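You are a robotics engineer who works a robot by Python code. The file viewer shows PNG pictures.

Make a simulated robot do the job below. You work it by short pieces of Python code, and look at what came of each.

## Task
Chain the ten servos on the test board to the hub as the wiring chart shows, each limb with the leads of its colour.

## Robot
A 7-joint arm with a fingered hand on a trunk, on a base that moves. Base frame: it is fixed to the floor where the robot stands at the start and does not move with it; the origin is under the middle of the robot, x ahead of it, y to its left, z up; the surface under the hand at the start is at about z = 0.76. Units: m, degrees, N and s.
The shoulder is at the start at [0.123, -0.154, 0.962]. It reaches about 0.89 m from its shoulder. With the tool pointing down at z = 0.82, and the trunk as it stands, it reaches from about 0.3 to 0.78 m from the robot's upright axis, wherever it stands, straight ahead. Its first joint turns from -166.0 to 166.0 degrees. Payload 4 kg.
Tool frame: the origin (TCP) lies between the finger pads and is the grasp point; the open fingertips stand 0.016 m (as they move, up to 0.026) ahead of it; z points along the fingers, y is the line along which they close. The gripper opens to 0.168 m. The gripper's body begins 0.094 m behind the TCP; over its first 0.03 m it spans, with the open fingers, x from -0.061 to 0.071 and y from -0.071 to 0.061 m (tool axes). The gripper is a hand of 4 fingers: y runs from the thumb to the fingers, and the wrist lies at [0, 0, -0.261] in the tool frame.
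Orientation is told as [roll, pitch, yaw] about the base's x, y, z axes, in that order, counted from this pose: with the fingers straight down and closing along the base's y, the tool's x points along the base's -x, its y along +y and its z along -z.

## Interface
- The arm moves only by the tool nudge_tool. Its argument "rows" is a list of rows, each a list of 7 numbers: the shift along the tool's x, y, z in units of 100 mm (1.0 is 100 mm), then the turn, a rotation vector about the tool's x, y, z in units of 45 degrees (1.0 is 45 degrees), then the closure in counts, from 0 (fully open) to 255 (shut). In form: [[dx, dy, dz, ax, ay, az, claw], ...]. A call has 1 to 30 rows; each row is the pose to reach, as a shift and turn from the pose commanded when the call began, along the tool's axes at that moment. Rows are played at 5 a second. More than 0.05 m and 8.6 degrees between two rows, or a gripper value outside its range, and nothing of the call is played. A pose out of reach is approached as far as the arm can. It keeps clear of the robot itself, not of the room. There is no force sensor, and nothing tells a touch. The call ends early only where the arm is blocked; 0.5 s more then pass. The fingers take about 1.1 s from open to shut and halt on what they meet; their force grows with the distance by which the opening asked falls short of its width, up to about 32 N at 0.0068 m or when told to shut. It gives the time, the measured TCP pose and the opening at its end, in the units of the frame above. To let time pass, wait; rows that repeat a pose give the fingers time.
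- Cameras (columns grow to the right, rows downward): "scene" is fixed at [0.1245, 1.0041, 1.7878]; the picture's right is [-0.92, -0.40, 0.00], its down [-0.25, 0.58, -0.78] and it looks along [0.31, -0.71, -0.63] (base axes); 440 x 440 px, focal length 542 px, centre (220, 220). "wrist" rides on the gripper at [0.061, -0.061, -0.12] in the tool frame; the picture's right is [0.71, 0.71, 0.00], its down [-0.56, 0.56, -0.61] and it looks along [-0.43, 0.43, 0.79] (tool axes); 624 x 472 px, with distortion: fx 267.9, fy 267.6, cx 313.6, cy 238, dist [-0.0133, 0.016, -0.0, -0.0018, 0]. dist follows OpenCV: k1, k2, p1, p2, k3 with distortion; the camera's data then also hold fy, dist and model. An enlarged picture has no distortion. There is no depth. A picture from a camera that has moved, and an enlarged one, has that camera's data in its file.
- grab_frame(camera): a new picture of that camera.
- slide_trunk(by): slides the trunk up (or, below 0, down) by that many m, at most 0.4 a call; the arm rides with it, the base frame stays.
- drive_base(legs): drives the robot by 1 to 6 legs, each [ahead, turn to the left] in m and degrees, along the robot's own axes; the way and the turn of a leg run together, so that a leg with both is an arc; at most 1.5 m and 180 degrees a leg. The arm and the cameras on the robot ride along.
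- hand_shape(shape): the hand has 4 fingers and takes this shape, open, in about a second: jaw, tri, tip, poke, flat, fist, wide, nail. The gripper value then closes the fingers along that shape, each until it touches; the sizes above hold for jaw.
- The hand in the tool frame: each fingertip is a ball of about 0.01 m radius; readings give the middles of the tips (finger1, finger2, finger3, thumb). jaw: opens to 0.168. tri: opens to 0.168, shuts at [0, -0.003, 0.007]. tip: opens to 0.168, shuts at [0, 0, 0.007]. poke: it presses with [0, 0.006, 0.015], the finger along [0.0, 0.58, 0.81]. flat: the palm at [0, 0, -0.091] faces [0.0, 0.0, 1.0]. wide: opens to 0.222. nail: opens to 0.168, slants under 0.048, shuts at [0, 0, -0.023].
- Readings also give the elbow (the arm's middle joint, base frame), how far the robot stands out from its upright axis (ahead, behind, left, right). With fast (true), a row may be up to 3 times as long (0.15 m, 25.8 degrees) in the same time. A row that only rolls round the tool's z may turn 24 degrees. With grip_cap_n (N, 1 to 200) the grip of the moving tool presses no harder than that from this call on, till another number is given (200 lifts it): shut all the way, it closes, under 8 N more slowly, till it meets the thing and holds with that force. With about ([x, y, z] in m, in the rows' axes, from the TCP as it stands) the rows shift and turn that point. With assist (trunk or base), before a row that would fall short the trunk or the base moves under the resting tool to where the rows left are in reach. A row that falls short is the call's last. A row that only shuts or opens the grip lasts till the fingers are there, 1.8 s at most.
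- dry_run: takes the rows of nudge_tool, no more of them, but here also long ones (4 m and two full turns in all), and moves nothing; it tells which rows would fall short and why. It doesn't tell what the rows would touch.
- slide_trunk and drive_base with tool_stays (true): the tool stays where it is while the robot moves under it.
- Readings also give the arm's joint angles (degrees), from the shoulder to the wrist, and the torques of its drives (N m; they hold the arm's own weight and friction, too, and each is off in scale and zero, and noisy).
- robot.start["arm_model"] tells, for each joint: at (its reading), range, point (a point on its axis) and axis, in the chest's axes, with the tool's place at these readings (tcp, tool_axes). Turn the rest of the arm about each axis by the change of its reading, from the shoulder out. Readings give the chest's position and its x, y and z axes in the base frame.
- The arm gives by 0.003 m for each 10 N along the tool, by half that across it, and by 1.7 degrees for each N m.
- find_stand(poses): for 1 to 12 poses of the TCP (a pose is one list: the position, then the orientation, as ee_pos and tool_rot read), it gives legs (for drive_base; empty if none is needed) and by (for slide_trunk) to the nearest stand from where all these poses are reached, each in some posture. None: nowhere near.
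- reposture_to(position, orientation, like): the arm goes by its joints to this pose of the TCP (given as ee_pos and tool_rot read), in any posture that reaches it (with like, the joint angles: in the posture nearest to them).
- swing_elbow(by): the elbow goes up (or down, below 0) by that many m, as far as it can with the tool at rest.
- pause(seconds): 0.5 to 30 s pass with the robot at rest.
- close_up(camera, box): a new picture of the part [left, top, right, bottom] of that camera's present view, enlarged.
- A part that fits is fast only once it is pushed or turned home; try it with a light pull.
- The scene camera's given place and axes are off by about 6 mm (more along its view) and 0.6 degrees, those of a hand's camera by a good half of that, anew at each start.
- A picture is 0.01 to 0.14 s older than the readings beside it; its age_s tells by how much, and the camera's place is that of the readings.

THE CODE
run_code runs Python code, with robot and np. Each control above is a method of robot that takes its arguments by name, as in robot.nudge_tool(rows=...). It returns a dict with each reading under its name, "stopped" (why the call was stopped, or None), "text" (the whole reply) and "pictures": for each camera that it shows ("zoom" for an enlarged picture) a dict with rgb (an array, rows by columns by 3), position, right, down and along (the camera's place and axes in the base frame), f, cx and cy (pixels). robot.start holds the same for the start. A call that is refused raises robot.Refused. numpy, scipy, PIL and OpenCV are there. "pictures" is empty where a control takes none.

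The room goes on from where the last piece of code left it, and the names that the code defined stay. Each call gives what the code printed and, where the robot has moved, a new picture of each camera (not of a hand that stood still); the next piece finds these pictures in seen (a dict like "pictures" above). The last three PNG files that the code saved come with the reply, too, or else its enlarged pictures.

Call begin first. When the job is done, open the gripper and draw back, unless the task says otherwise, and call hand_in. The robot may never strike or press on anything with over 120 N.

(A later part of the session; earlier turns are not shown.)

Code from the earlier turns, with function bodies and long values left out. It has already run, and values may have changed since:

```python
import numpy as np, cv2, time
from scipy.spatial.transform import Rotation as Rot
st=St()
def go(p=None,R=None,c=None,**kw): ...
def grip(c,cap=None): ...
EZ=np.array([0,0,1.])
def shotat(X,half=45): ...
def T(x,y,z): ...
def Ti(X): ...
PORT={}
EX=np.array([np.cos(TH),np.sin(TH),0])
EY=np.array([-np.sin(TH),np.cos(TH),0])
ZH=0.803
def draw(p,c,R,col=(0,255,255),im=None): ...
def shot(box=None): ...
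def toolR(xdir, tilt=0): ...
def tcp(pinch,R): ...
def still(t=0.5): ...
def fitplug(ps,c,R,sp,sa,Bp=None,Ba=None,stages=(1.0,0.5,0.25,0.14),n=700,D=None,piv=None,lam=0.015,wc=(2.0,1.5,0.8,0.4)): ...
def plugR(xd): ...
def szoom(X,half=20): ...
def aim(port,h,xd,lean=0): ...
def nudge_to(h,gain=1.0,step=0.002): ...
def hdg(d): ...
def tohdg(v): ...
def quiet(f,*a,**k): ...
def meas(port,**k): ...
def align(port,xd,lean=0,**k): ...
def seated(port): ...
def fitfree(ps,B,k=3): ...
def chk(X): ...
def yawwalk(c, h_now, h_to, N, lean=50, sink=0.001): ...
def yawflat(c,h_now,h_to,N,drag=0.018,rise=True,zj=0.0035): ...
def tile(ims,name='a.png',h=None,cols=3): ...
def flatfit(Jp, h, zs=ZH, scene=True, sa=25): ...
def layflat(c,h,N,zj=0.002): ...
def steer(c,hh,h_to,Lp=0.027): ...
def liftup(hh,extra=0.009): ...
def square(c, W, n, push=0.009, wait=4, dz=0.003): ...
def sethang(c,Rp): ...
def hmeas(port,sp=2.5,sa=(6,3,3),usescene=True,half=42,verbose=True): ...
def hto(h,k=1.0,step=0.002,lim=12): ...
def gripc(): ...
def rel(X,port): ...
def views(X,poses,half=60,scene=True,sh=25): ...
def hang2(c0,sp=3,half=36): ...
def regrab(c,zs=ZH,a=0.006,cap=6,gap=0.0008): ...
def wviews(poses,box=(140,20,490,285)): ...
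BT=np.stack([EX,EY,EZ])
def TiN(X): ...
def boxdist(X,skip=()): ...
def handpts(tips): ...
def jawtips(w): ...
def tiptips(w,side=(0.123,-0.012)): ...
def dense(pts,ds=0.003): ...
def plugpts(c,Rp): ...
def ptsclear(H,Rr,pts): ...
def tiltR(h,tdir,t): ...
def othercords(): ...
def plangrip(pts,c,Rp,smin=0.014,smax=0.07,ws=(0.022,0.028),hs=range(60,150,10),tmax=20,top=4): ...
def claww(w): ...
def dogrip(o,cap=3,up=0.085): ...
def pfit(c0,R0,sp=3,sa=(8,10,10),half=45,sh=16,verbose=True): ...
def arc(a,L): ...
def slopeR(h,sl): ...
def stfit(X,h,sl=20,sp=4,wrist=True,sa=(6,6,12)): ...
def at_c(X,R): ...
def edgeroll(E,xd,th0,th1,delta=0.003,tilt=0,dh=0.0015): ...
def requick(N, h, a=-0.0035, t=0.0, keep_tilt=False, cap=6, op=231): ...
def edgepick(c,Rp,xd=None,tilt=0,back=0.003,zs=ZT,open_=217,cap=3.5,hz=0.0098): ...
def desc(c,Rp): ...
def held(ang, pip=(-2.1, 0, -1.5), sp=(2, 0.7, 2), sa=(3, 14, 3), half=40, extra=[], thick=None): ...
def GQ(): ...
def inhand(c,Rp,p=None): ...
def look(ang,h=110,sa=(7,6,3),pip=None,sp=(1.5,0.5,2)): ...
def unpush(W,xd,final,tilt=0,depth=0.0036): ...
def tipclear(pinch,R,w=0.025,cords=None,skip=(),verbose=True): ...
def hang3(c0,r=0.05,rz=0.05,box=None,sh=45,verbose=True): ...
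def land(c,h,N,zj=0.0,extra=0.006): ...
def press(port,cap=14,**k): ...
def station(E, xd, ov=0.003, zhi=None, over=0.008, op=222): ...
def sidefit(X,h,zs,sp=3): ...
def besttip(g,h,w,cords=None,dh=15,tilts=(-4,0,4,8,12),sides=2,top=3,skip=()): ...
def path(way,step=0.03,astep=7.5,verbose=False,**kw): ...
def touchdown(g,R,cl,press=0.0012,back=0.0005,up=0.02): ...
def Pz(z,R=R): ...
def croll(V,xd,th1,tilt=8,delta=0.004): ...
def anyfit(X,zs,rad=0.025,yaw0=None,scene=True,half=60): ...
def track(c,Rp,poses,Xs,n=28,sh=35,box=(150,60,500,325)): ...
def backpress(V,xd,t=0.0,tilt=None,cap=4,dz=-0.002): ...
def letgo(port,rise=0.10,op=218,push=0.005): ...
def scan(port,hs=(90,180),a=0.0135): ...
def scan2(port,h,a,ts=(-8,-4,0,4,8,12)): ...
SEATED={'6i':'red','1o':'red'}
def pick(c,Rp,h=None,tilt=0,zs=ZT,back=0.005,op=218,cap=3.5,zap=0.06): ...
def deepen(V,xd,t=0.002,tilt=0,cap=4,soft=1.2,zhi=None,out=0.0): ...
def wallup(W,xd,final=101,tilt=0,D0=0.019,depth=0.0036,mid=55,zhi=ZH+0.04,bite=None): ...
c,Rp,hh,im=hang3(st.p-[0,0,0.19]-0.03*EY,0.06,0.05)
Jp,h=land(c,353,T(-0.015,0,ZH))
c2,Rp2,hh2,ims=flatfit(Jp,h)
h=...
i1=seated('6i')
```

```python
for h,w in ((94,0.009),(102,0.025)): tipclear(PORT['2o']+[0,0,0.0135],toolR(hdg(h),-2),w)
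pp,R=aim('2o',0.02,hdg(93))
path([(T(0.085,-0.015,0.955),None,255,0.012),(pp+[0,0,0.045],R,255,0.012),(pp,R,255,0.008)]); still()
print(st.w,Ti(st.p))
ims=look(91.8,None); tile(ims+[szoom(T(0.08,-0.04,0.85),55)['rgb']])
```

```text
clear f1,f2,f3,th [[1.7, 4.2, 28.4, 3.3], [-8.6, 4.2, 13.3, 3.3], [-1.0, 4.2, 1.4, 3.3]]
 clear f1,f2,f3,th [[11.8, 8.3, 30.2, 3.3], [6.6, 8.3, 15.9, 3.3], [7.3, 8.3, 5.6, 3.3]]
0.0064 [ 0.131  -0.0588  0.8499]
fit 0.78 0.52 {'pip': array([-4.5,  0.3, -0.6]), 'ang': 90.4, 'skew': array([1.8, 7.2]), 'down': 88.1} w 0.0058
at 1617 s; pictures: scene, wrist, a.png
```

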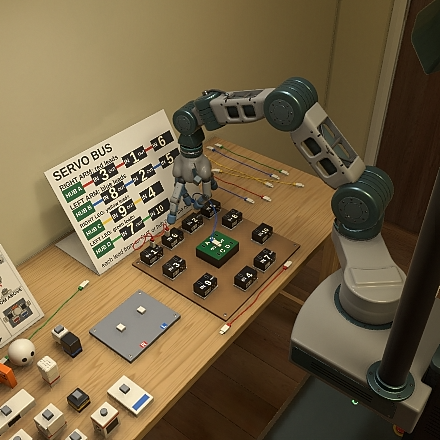

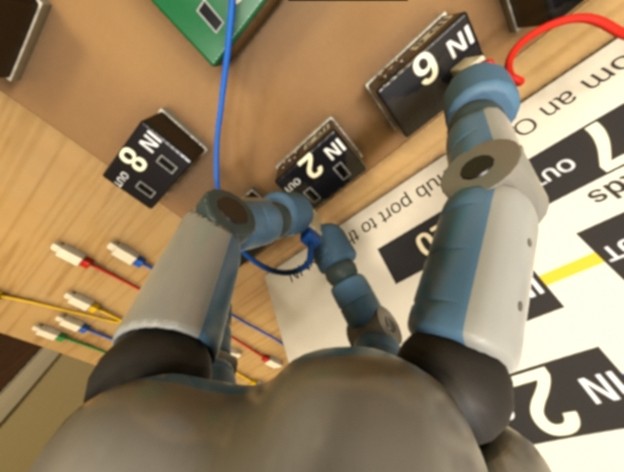

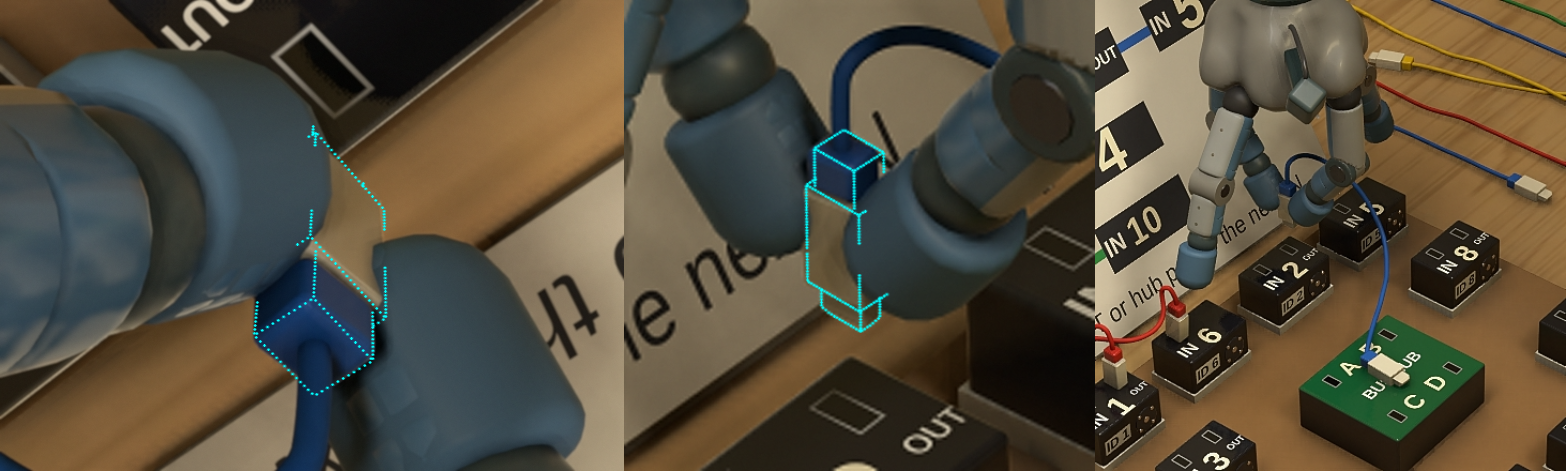

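```python
ims=meas('2o')
pp,R=aim('2o',0.003,hdg(90)); print(tohdg(R[:,0]),np.degrees(np.arcsin(-R[2,0])),np.degrees(np.arcsin(-R[2,1])),st.d)
tile(ims)
```

```text
tip [-0.3 -1.1 19.5] lean [0.1 0.9] yaw -3.1 pip [-4.  -0.1 -0.6] ang 91.0 cc 0.51 err [-1.7 -1.8 -0.4]
96.77261904304339 -1.01213234310816 0.8319392654976298 {'pip': array([-4. , -0.1, -0.6]), 'ang': 91.0, 'skew': array([0.8, 6.8]), 'down': 89.1}
at 1617 s; pictures: a.png
```

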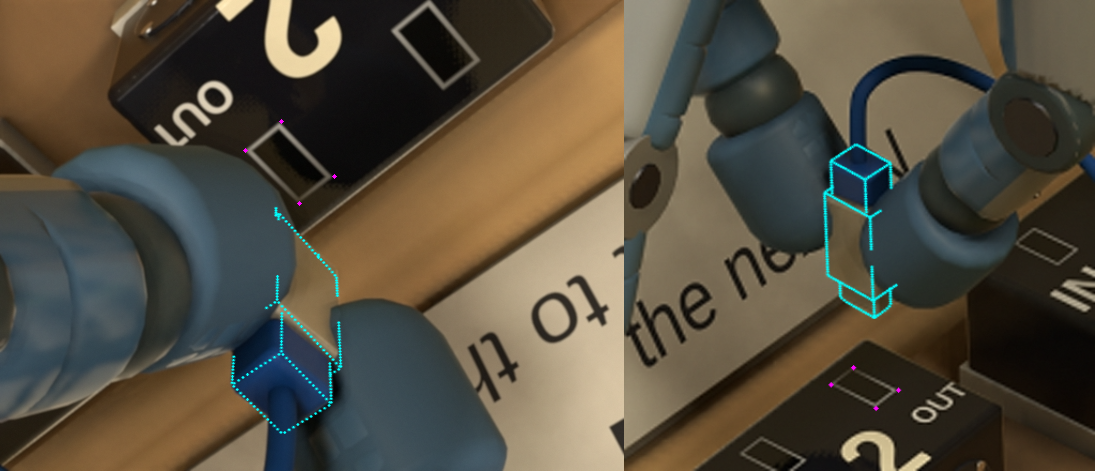

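```python
ims=align('2o',hdg(91)); tile(ims+[szoom(PORT['6i']+[0,0,0.02],18)['rgb']]); print(tohdg(st.R[:,0]))
```

```text
tool rpy [ -0.8   1.  -97.6]
  tip [-1.  -0.7  3.4] lean [-0.7  0.4] yaw 1.4 pip [-3.9 -0.4 -0.9] ang 90.6 cc 0.52 err [-1.7 -0.9  0.2]
  tip [0.  0.4 1.2] lean [-0.6 -2.4] yaw 2.3 pip [-3.4 -0.5 -1. ] ang 93.4 cc 0.57 err [0.2 1.  0.3]
97.60975192671181
at 1621 s; pictures: scene, wrist, a.png
```

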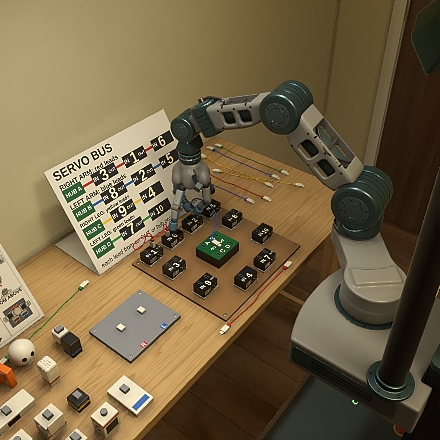

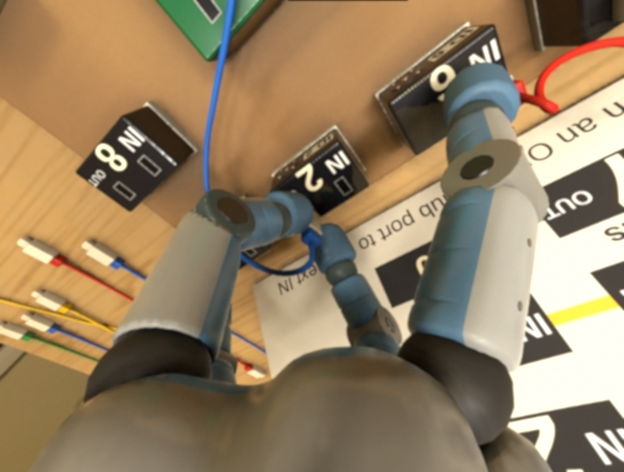

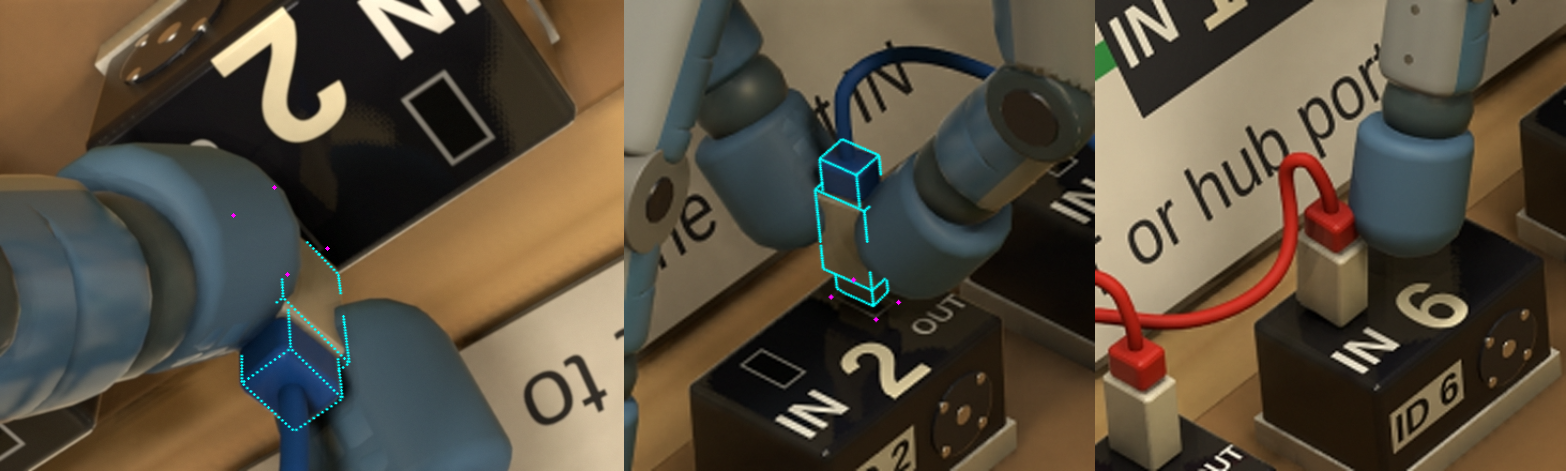

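```python
ims=press('2o'); tile(ims+[szoom(PORT['6i']+[0,0,0.02],18)['rgb']])
```

```text
tip [-0.3  0.3 -1.2] lean [-2.3 -0.3] yaw 3.9 pip [-2.9 -0.2 -0.8] ang 91.0 cc 0.53 err [-1.  -0.1  0.3]
  tip [-0.4  0.3 -1.8] lean [-3.1  0.1] yaw 3.9 pip [-2.2 -0.5 -1. ] ang 90.5 cc 0.49 err [-0.2 -1.2  0.8]
  tip [-0.6  0.4 -1.9] lean [-1.8  0. ] yaw 4.0 pip [-2.2 -0.5 -0.9] ang 90.8 cc 0.48 err [ 0.1 -0.8  2.7]
  tip [-0.3  0.1 -2.2] lean [-0.8 -1.1] yaw 3.9 pip [-1.8 -0.4 -0.7] ang 91.9 cc 0.49 err [ 0.2 -0.6  4.2]
  tip [ 0.5 -0.9 -3.2] lean [-0.2 -0.6] yaw 3.7 pip [-1.4 -0.2 -0.2] ang 91.6 cc 0.54 err [0.1 0.1 4.3]
  tip [ 0.6 -1.  -3.2] lean [ 0.2 -0.4] yaw 3.7 pip [-1.5  0.1 -0.1] ang 91.4 cc 0.5 err [-0.1  0.3  6. ]
  tip [ 1.7 -2.1 -4.4] lean [-1.1  0.8] yaw 3.3 pip [2.2 1.5 1. ] ang 90.0 cc 0.59 err [ 0.7 -0.   4.4]
  tip [ 2.1 -2.4 -3.8] lean [ 0.3 -1. ] yaw 4.4 pip [2.8 1.7 1. ] ang 92.0 cc 0.67 err [ 0.7 -0.1  6.4]
  tip [ 2.8 -2.9 -3.5] lean [ 2.1 -2.3] yaw 5.6 pip [3.  2.  1.2] ang 93.4 cc 0.7 err [0.8 0.1 8.3]
  tip [ 3.6 -4.4 -2.9] lean [ 4.  -5.8] yaw 5.8 pip [3.3 2.2 2.1] ang 97.1 cc 0.79 err [ 0.7  0.7 10.3]
at 1633 s; pictures: scene, wrist, a.png
```

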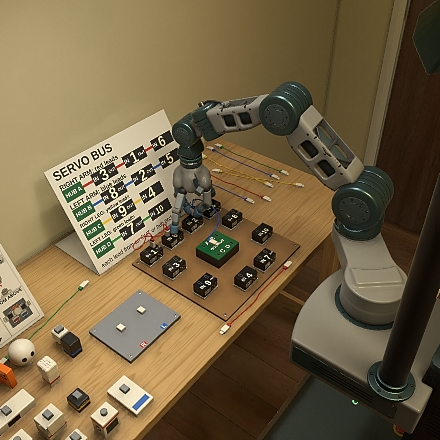

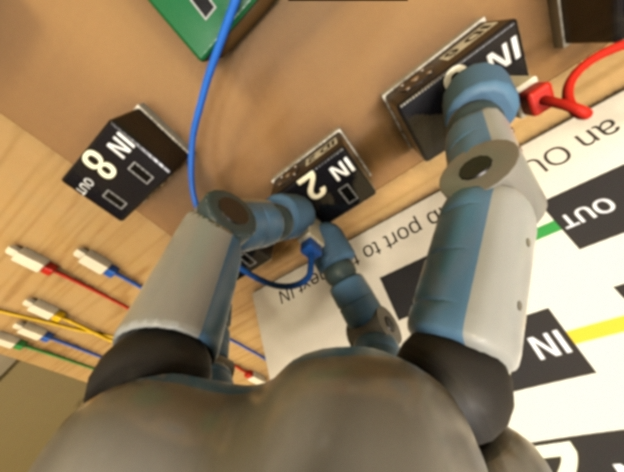

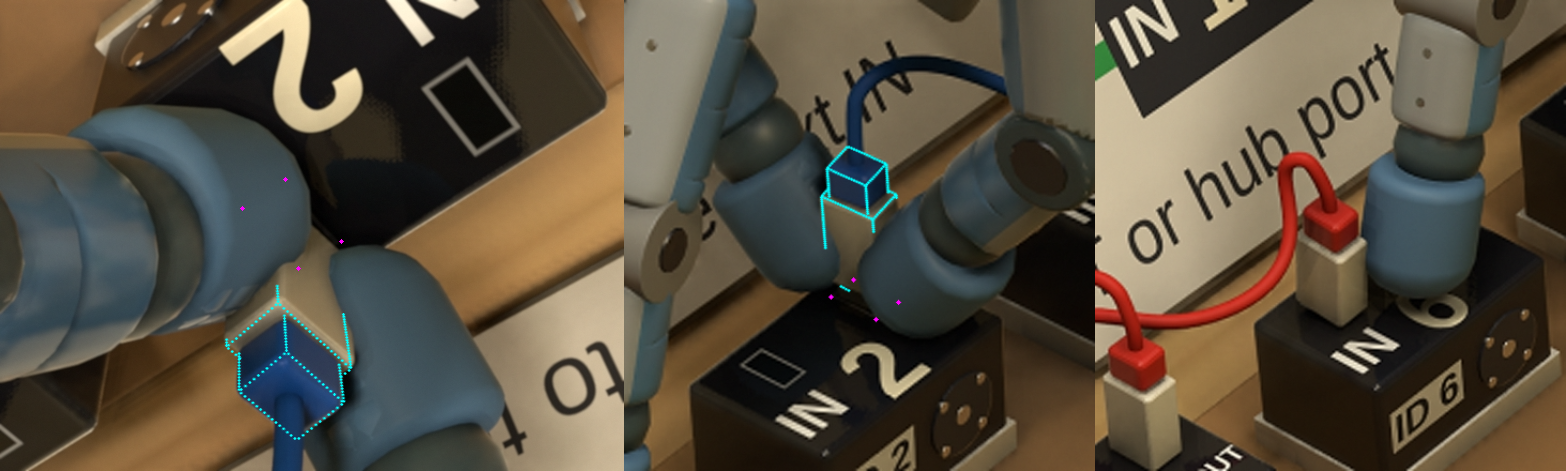

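```python
go(st.cp+[0,0,0.009],step=0.003); still(); print(np.round(BT@(st.p-st.cp)*1000,1),st.w,np.round(st.tips*1000,1).tolist(),Ti(st.p))
z=szoom(PORT['2o']+[0,0,0.012],10); w=shotat(PORT['2o']+[0,0,0.015],40)
c,Rp,s_,x=fitplug([z,w],PORT['2o']+[0,0,0.014],plugR(hdg(90)),[1,1,2],[4,4,4]); print(np.round(x,1),s_,st.cc); desc(c,Rp); print((Ti(c+0.017*Rp[:,0])-Ti(PORT['2o']))*1000)
tile([z['rgb'],draw(z,c,Rp),draw(w,c,Rp)])
```

```text
[0.3 1.1 1.7] 0.0063 [[97.0, -0.1, 5.2], [0.0, 10.5, 4.9], [-97.7, -0.1, 4.3], [0.2, -9.1, 5.8]] [ 0.1321 -0.0558  0.8204]
[ 0.6 -0.9  0.8 -5.5  3.2 -1.9] 1.2187213986357166 0.6935048584842978
 plug [ 0.1325 -0.0562  0.8178] hdg -56.0 slope 86.3 width elev -1.8 normal elev -3.3
[ 1.4132 -1.5962 -2.181 ]
at 1634 s; pictures: scene, wrist, a.png
```

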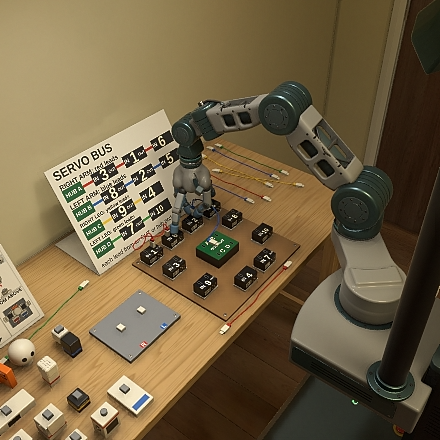

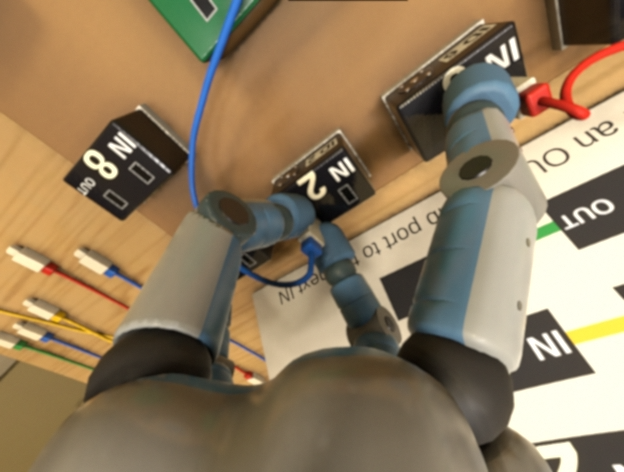

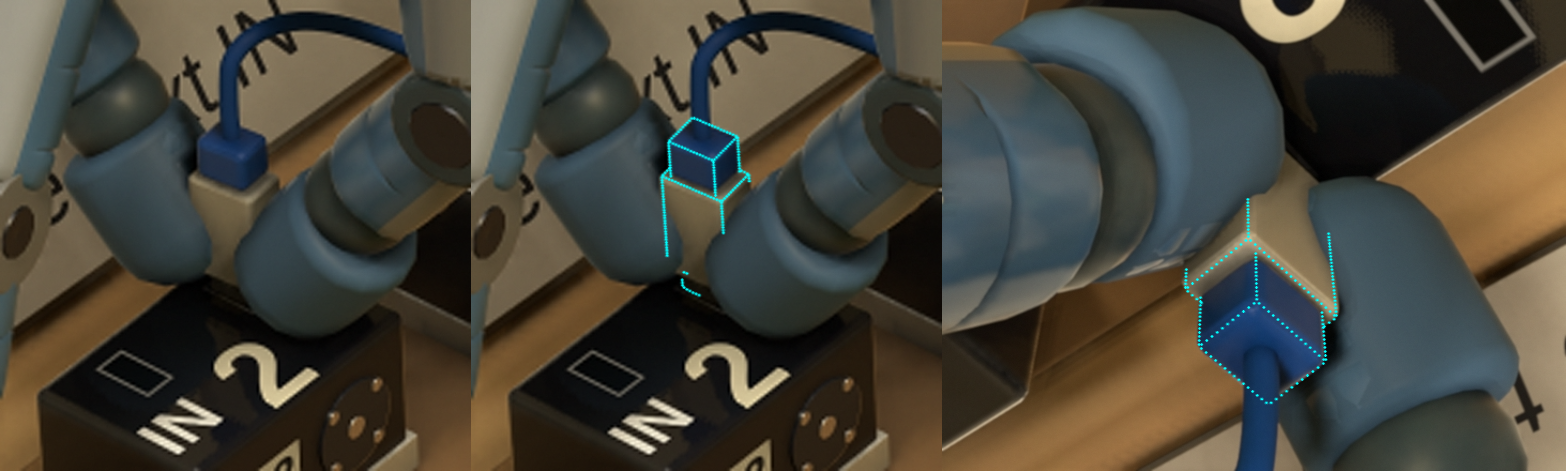

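```python
p0=st.cp+[0,0,0.0012]; R0=st.cR.copy(); R1=Rot.from_rotvec(np.radians(2.0)*EZ).as_matrix()@R0
go(p0); 
path([(None,R1,236),(p0+[0,0,0.002],R1,232),(p0+[0,0,0.008],R1,231,0.003),(None,R0,231)]); still()
z=szoom(PORT['2o']+[0,0,0.012],10); w=shotat(PORT['2o']+[0,0,0.015],40)
c,Rp,s_,x=fitplug([z,w],PORT['2o']+[0,0,0.014],plugR(hdg(90)),[1,1,2],[4,6,6]); print(np.round(x,1),s_,st.cc); desc(c,Rp); print((Ti(c+0.017*Rp[:,0])-Ti(PORT['2o']))*1000, inhand(c,Rp),st.w,np.round(st.tips*1000,1).tolist())
tile([z['rgb'],draw(z,c,Rp),draw(w,c,Rp),szoom(PORT['6i']+[0,0,0.02],18)['rgb']],cols=4)
```

```text
[ 0.1  0.3  0.5 -6.1  1.7 -1.7] 1.3462324794537226 0.738900226409082
 plug [ 0.1317 -0.0552  0.8175] hdg -41.1 slope 87.6 width elev -1.6 normal elev -1.8
[ 0.5448 -0.1954 -2.5153] {'pip': array([-2.3,  1.1, -2. ]), 'ang': 92.9, 'skew': array([2.4, 1.8]), 'down': 87.6} 0.015 [[104.4, -0.1, 0.8], [-0.3, 14.5, 5.8], [-105.5, 0.3, 1.1], [0.5, -14.7, 6.2]]
at 1637 s; pictures: scene, wrist, a.png
```

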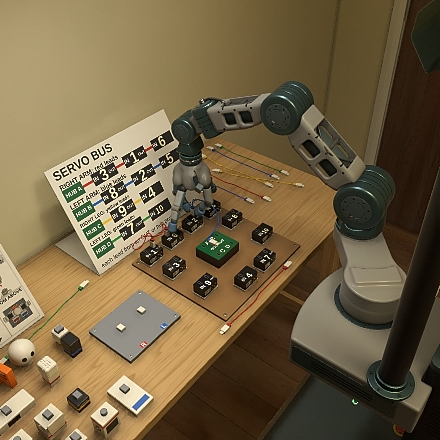

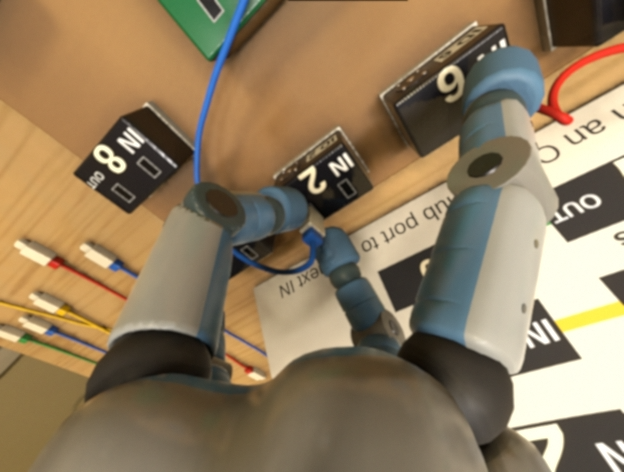

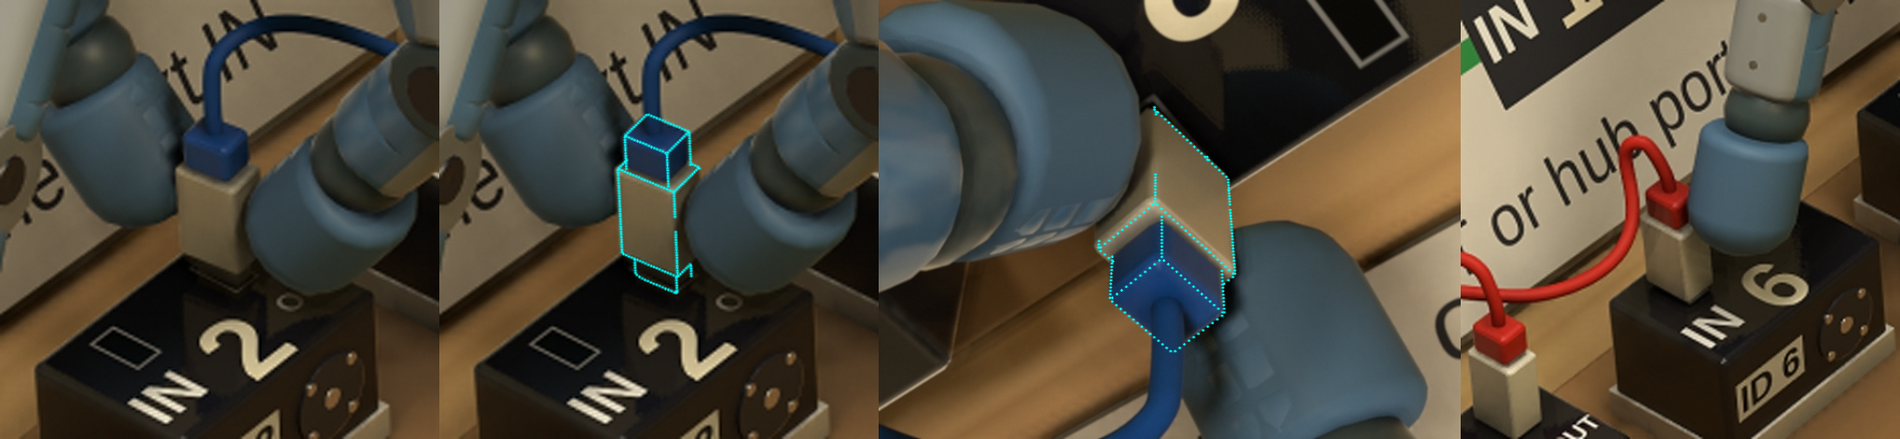

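```python
R2=toolR(hdg(103),-1); g=c+[0,0,0.0052]; err=st.p-st.cp
go(None,R2,astep=3); go(tcp(g,R2)-err*0.7,R2,step=0.002); still()
print(inhand(c,Rp)); grip(255,cap=10); still(); print(st.w,np.round(st.tips*1000,1).tolist())
sethang(c,Rp); ims=meas('2o')
tile(ims+[szoom(PORT['6i']+[0,0,0.02],18)['rgb']])
```

```text
{'pip': array([-5.1,  0.5, -0.3]), 'ang': 92.7, 'skew': array([1.2, 6.6]), 'down': 87.6}
0.0137 [[102.4, -0.1, 2.8], [-0.1, 13.7, 4.9], [-100.8, -0.3, 5.0], [-0.1, -13.9, 5.3]]
  tip [ 0.1  0.1 -2. ] lean [ 2.  -1.9] yaw 6.8 pip [-5.1  0.1 -0.7] ang 93.2 cc 0.68 err [-1.3 -0.1 -1.6]
at 1640 s; pictures: scene, wrist, a.png
```

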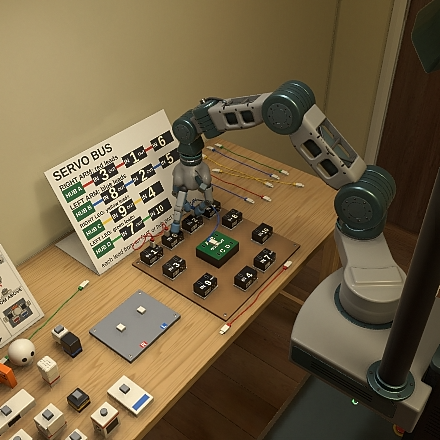

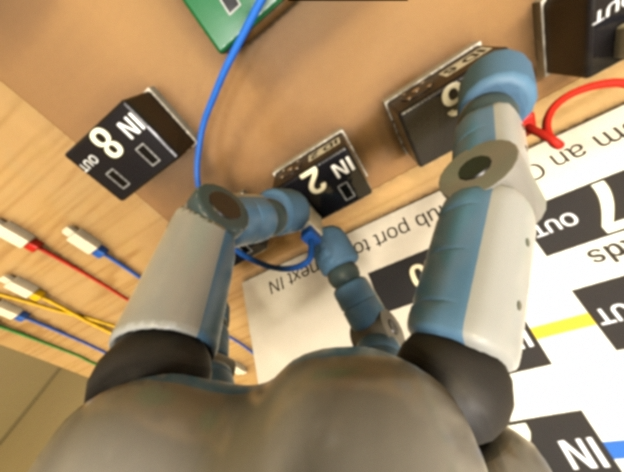

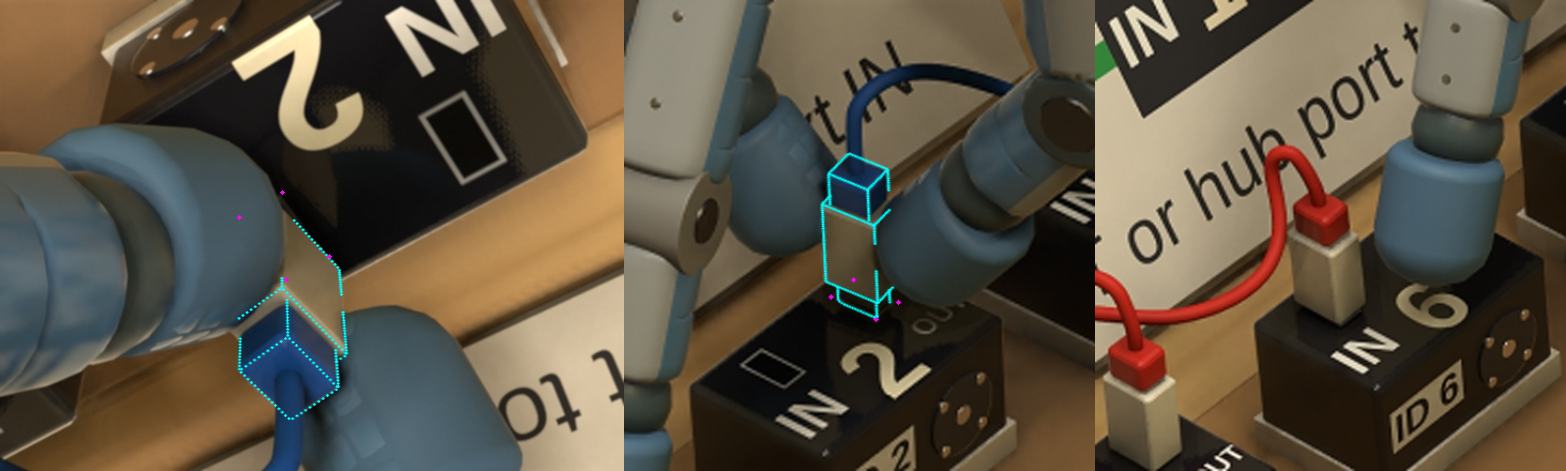

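```python
grip(255,cap=16); still(0.6); print(st.w,np.round(st.tips*1000,1).tolist())
R3=toolR(hdg(98),-1); go(None,R3,astep=2); still(); ims=meas('2o'); print(st.w,np.round(st.tips*1000,1).tolist())
tile(ims+[szoom(PORT['6i']+[0,0,0.02],18)['rgb']])
```

```text
0.014 [[96.7, 0.7, 5.0], [-0.1, 13.7, 4.9], [-96.6, 0.8, 4.5], [-0.3, -13.2, 5.5]]
  tip [ 0.3  0.2 -0.7] lean [ 0.4 -3.4] yaw 2.5 pip [-4.7  0.2 -0.6] ang 94.4 cc 0.67 err [-0.4  0.5  0.7]
0.0137 [[96.7, 0.7, 5.0], [-0.1, 13.7, 4.9], [-96.6, 0.8, 4.5], [-0.3, -13.2, 5.5]]
at 1643 s; pictures: scene, wrist, a.png
```

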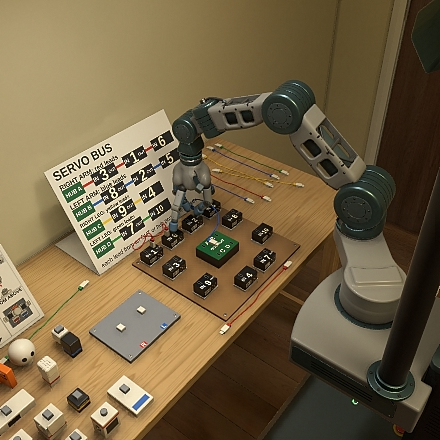

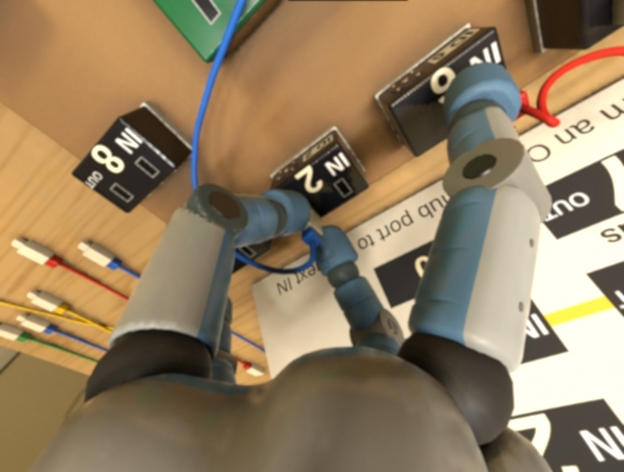

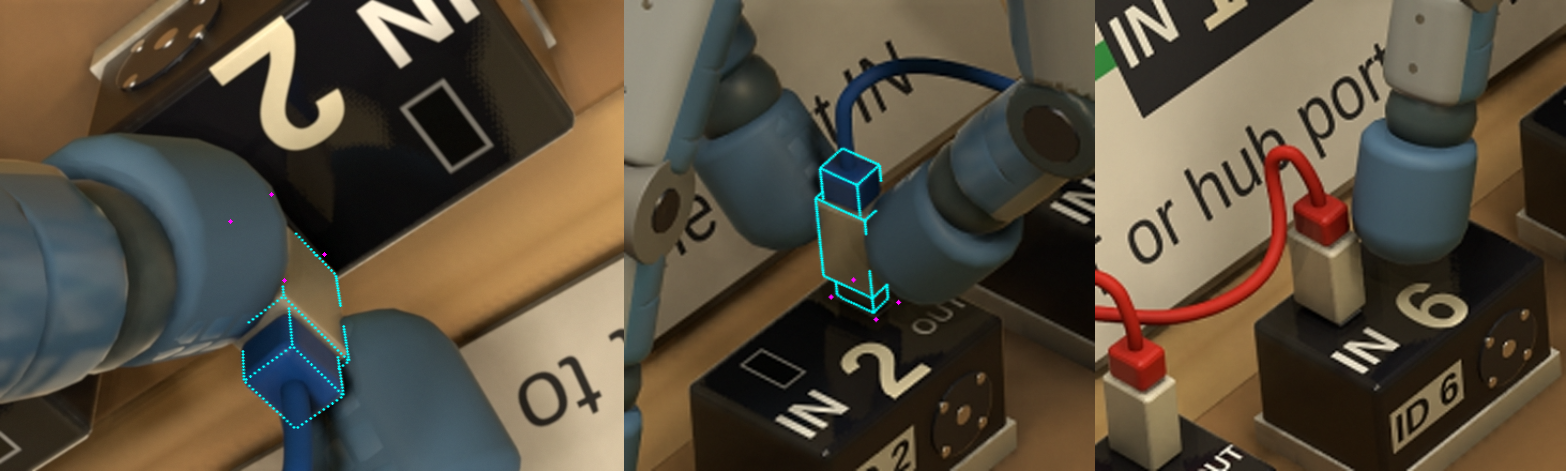

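```python
go(st.cp-0.0008*EY,toolR(hdg(97),-1)); still(); meas('2o')
def press(port,cap=18,first=True,ezmax=9,**k):
    if first: quiet(nudge_to,-2.2,0.6)
    grip(255,cap=cap); still(); ims=meas(port,**k); a0=st.d['pip'][0]
    gx,gy=(1,0.5) if st.thick else (0.5,1)
    for i in range(9):
        lat=np.clip(st.lean,-4,4)*np.pi/180*0.018*0.8
        go(st.cp+lat[0]*EX*gx+lat[1]*EY*gy-[0,0,0.002]); still(); ims=meas(port,**k); ez=(st.p-st.cp)[2]*1000
        if st.e[2]<-6.4 or ez>ezmax or np.abs(st.lean).max()>11 or st.d['pip'][0]>max(a0+3,-0.5): break
    return ims
ims=press('2o',cap=22); print(st.w); tile(ims+[szoom(PORT['6i']+[0,0,0.02],18)['rgb']])
```

```text
tip [ 0.1  0.  -0.3] lean [ 1.3 -2.9] yaw 2.3 pip [-4.2 -0.1 -0.8] ang 93.9 cc 0.66 err [ 0.9  1.7 -0.1]
  tip [-0.5 -0.  -1.4] lean [ 0.6 -2.9] yaw 3.0 pip [-3.2 -0.3 -1. ] ang 93.9 cc 0.59 err [-0.4  1.7 -0.5]
  tip [-0.3  0.2 -1.8] lean [-0.2 -0.6] yaw 2.9 pip [-4.   0.2 -0.7] ang 91.5 cc 0.61 err [-0.   1.6  2. ]
  tip [-0.2  0.1 -2.2] lean [ 0.3 -1. ] yaw 3.7 pip [-3.7  0.2 -0.7] ang 91.9 cc 0.55 err [-0.4  0.9  3.1]
  tip [ 0.4  0.1 -3.6] lean [ 1.5 -0.8] yaw 3.7 pip [-2.9  0.1 -0.8] ang 91.8 cc 0.55 err [-0.5  1.1  3.1]
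  tip [ 0.3  0.2 -4.8] lean [ 0.8 -0.2] yaw 3.7 pip [-2.9  0.  -1. ] ang 91.2 cc 0.52 err [-0.2  0.9  4.6]
  tip [ 0.6  0.1 -6.9] lean [0.9 1.1] yaw 3.5 pip [-3.5  0.4 -0.7] ang 90.0 cc 0.52 err [-0.1  0.   5.4]
0.0144
at 1651 s; pictures: scene, wrist, a.png
```

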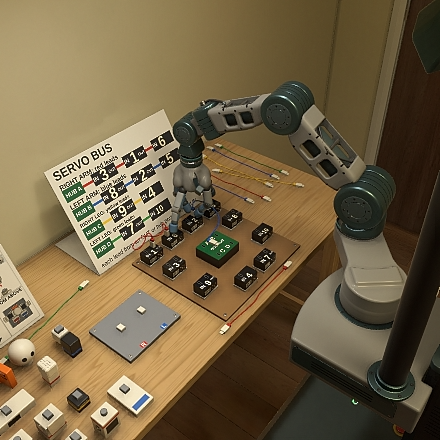

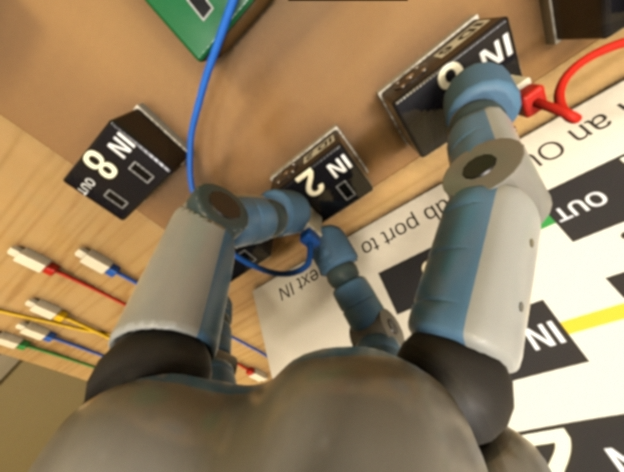

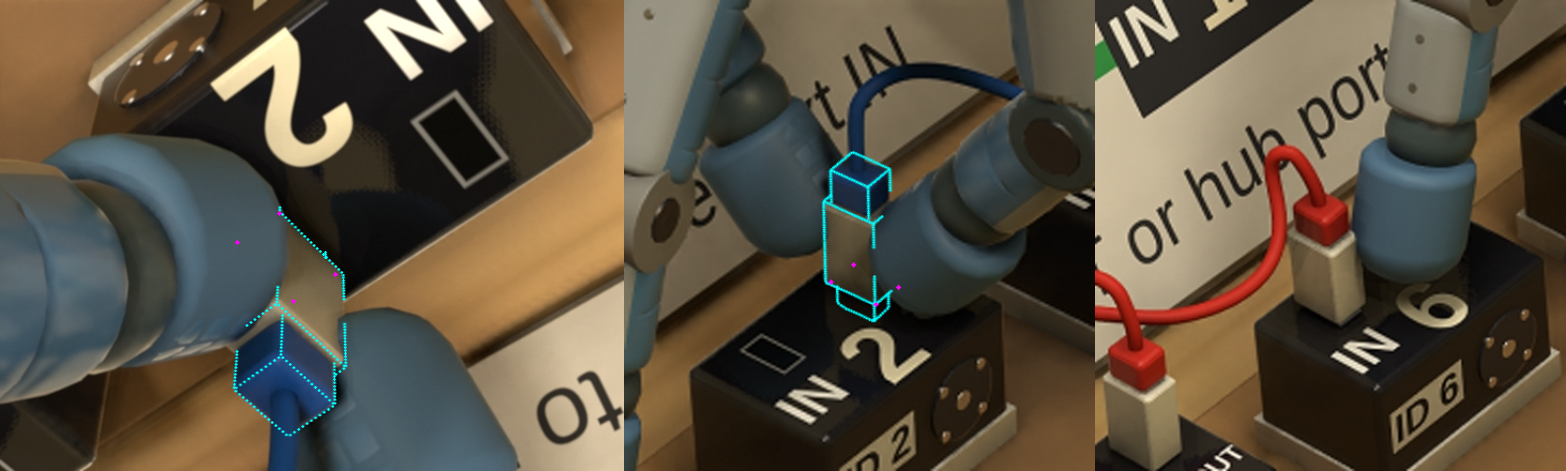

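```python
go(st.cp-[0,0,0.0015]); still(); meas('2o'); ez=(st.p-st.cp)[2]
go(st.cp+[0,0,ez-0.001],step=0.002); still(); print(np.round(BT@(st.p-st.cp)*1000,1))
grip(255,cap=2); R4=toolR(hdg(103),-1)
path([(None,toolR(hdg(100),-1),240),(None,R4,232),(None,R4,226),(None,R4,226)]); still(); print(st.w)
go(st.cp+[0,0,0.02],step=0.005); still(); a=szoom(PORT['2o']+[0,0,0.03],25)
SEATED['2o']='blue'; i2=seated('2o'); tile([a['rgb']]+i2+[shot([150,60,500,325])['rgb']])
```

```text
tip [ 0.9  0.1 -7.3] lean [1.2 0.8] yaw 3.7 pip [-3.5  0.2 -0.6] ang 90.3 cc 0.54 err [-0.1  0.1  6.4]
[-0.2  0.1  1.7]
0.0187
2o seat dz 0.1 tilt [-3.1 -0.9  1.6] fit 1.1 0.63
at 1657 s; pictures: scene, wrist, a.png
```

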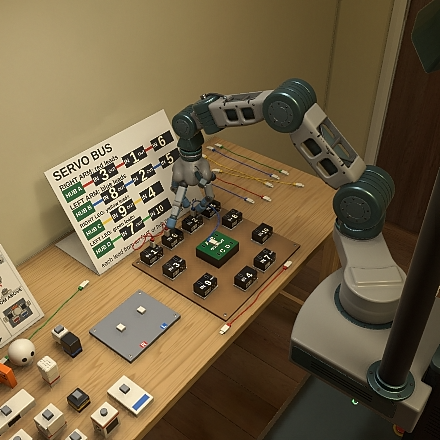

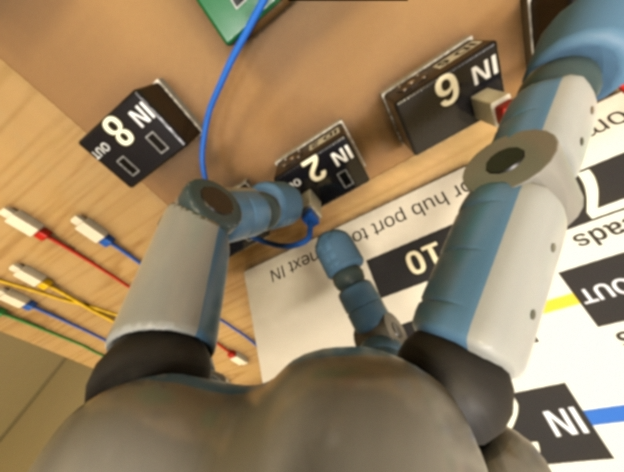

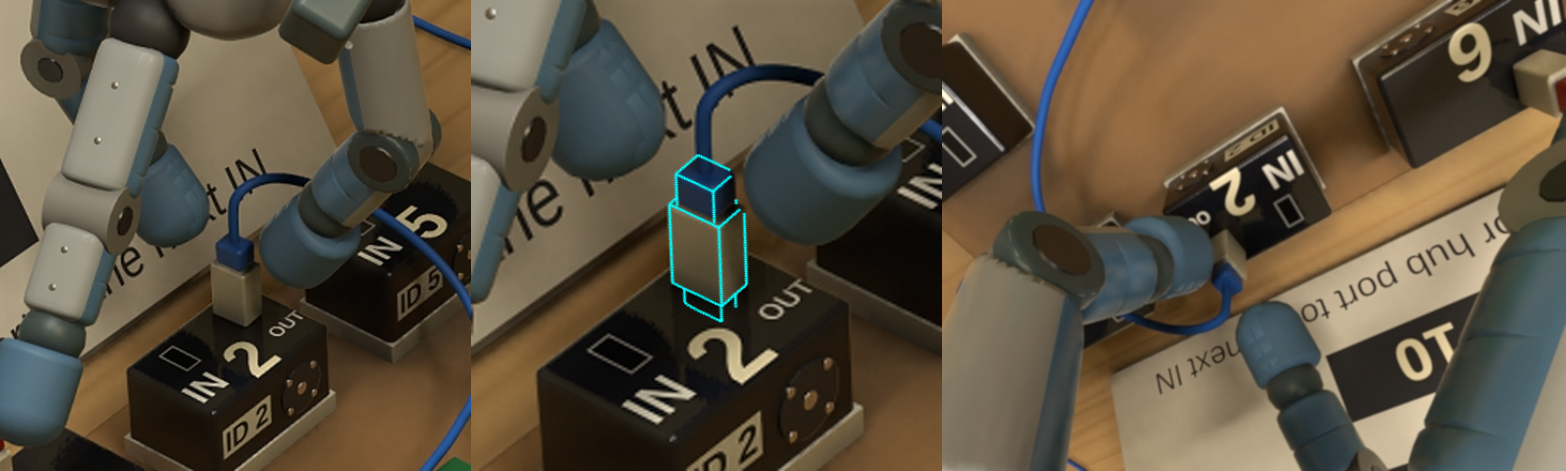

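```python
go(st.cp+[0,0,0.03]+0.004*EY,step=0.006); go(st.cp+[0,0,0.06],step=0.012); go(T(0.04,-0.03,0.95),toolR(hdg(135)),step=0.02); still()
c,Rp,ims=anyfit(T(0.003,0.002,ZH),ZH)
pts,im2=track(c,Rp,[(T(0.05,-0.10,0.95),135)],T(0.07,-0.05,0.82),n=29,sh=40,box=(150,20,500,285))
tile(ims+im2)
```

```text
plug [0.0106 0.0042 0.8069] hdg -176.0 slope 0.3 width elev 1.4 normal elev 88.6
  fit 1.99 2.93 side False
 cord 1.46 [[25, 5, 807], [37, -24, 807], [46, -54, 803], [59, -83, 799], [80, -104, 804], [108, -105, 817], [125, -86, 836], [132, -59, 847]]
at 1664 s; pictures: scene, wrist, a.png
```

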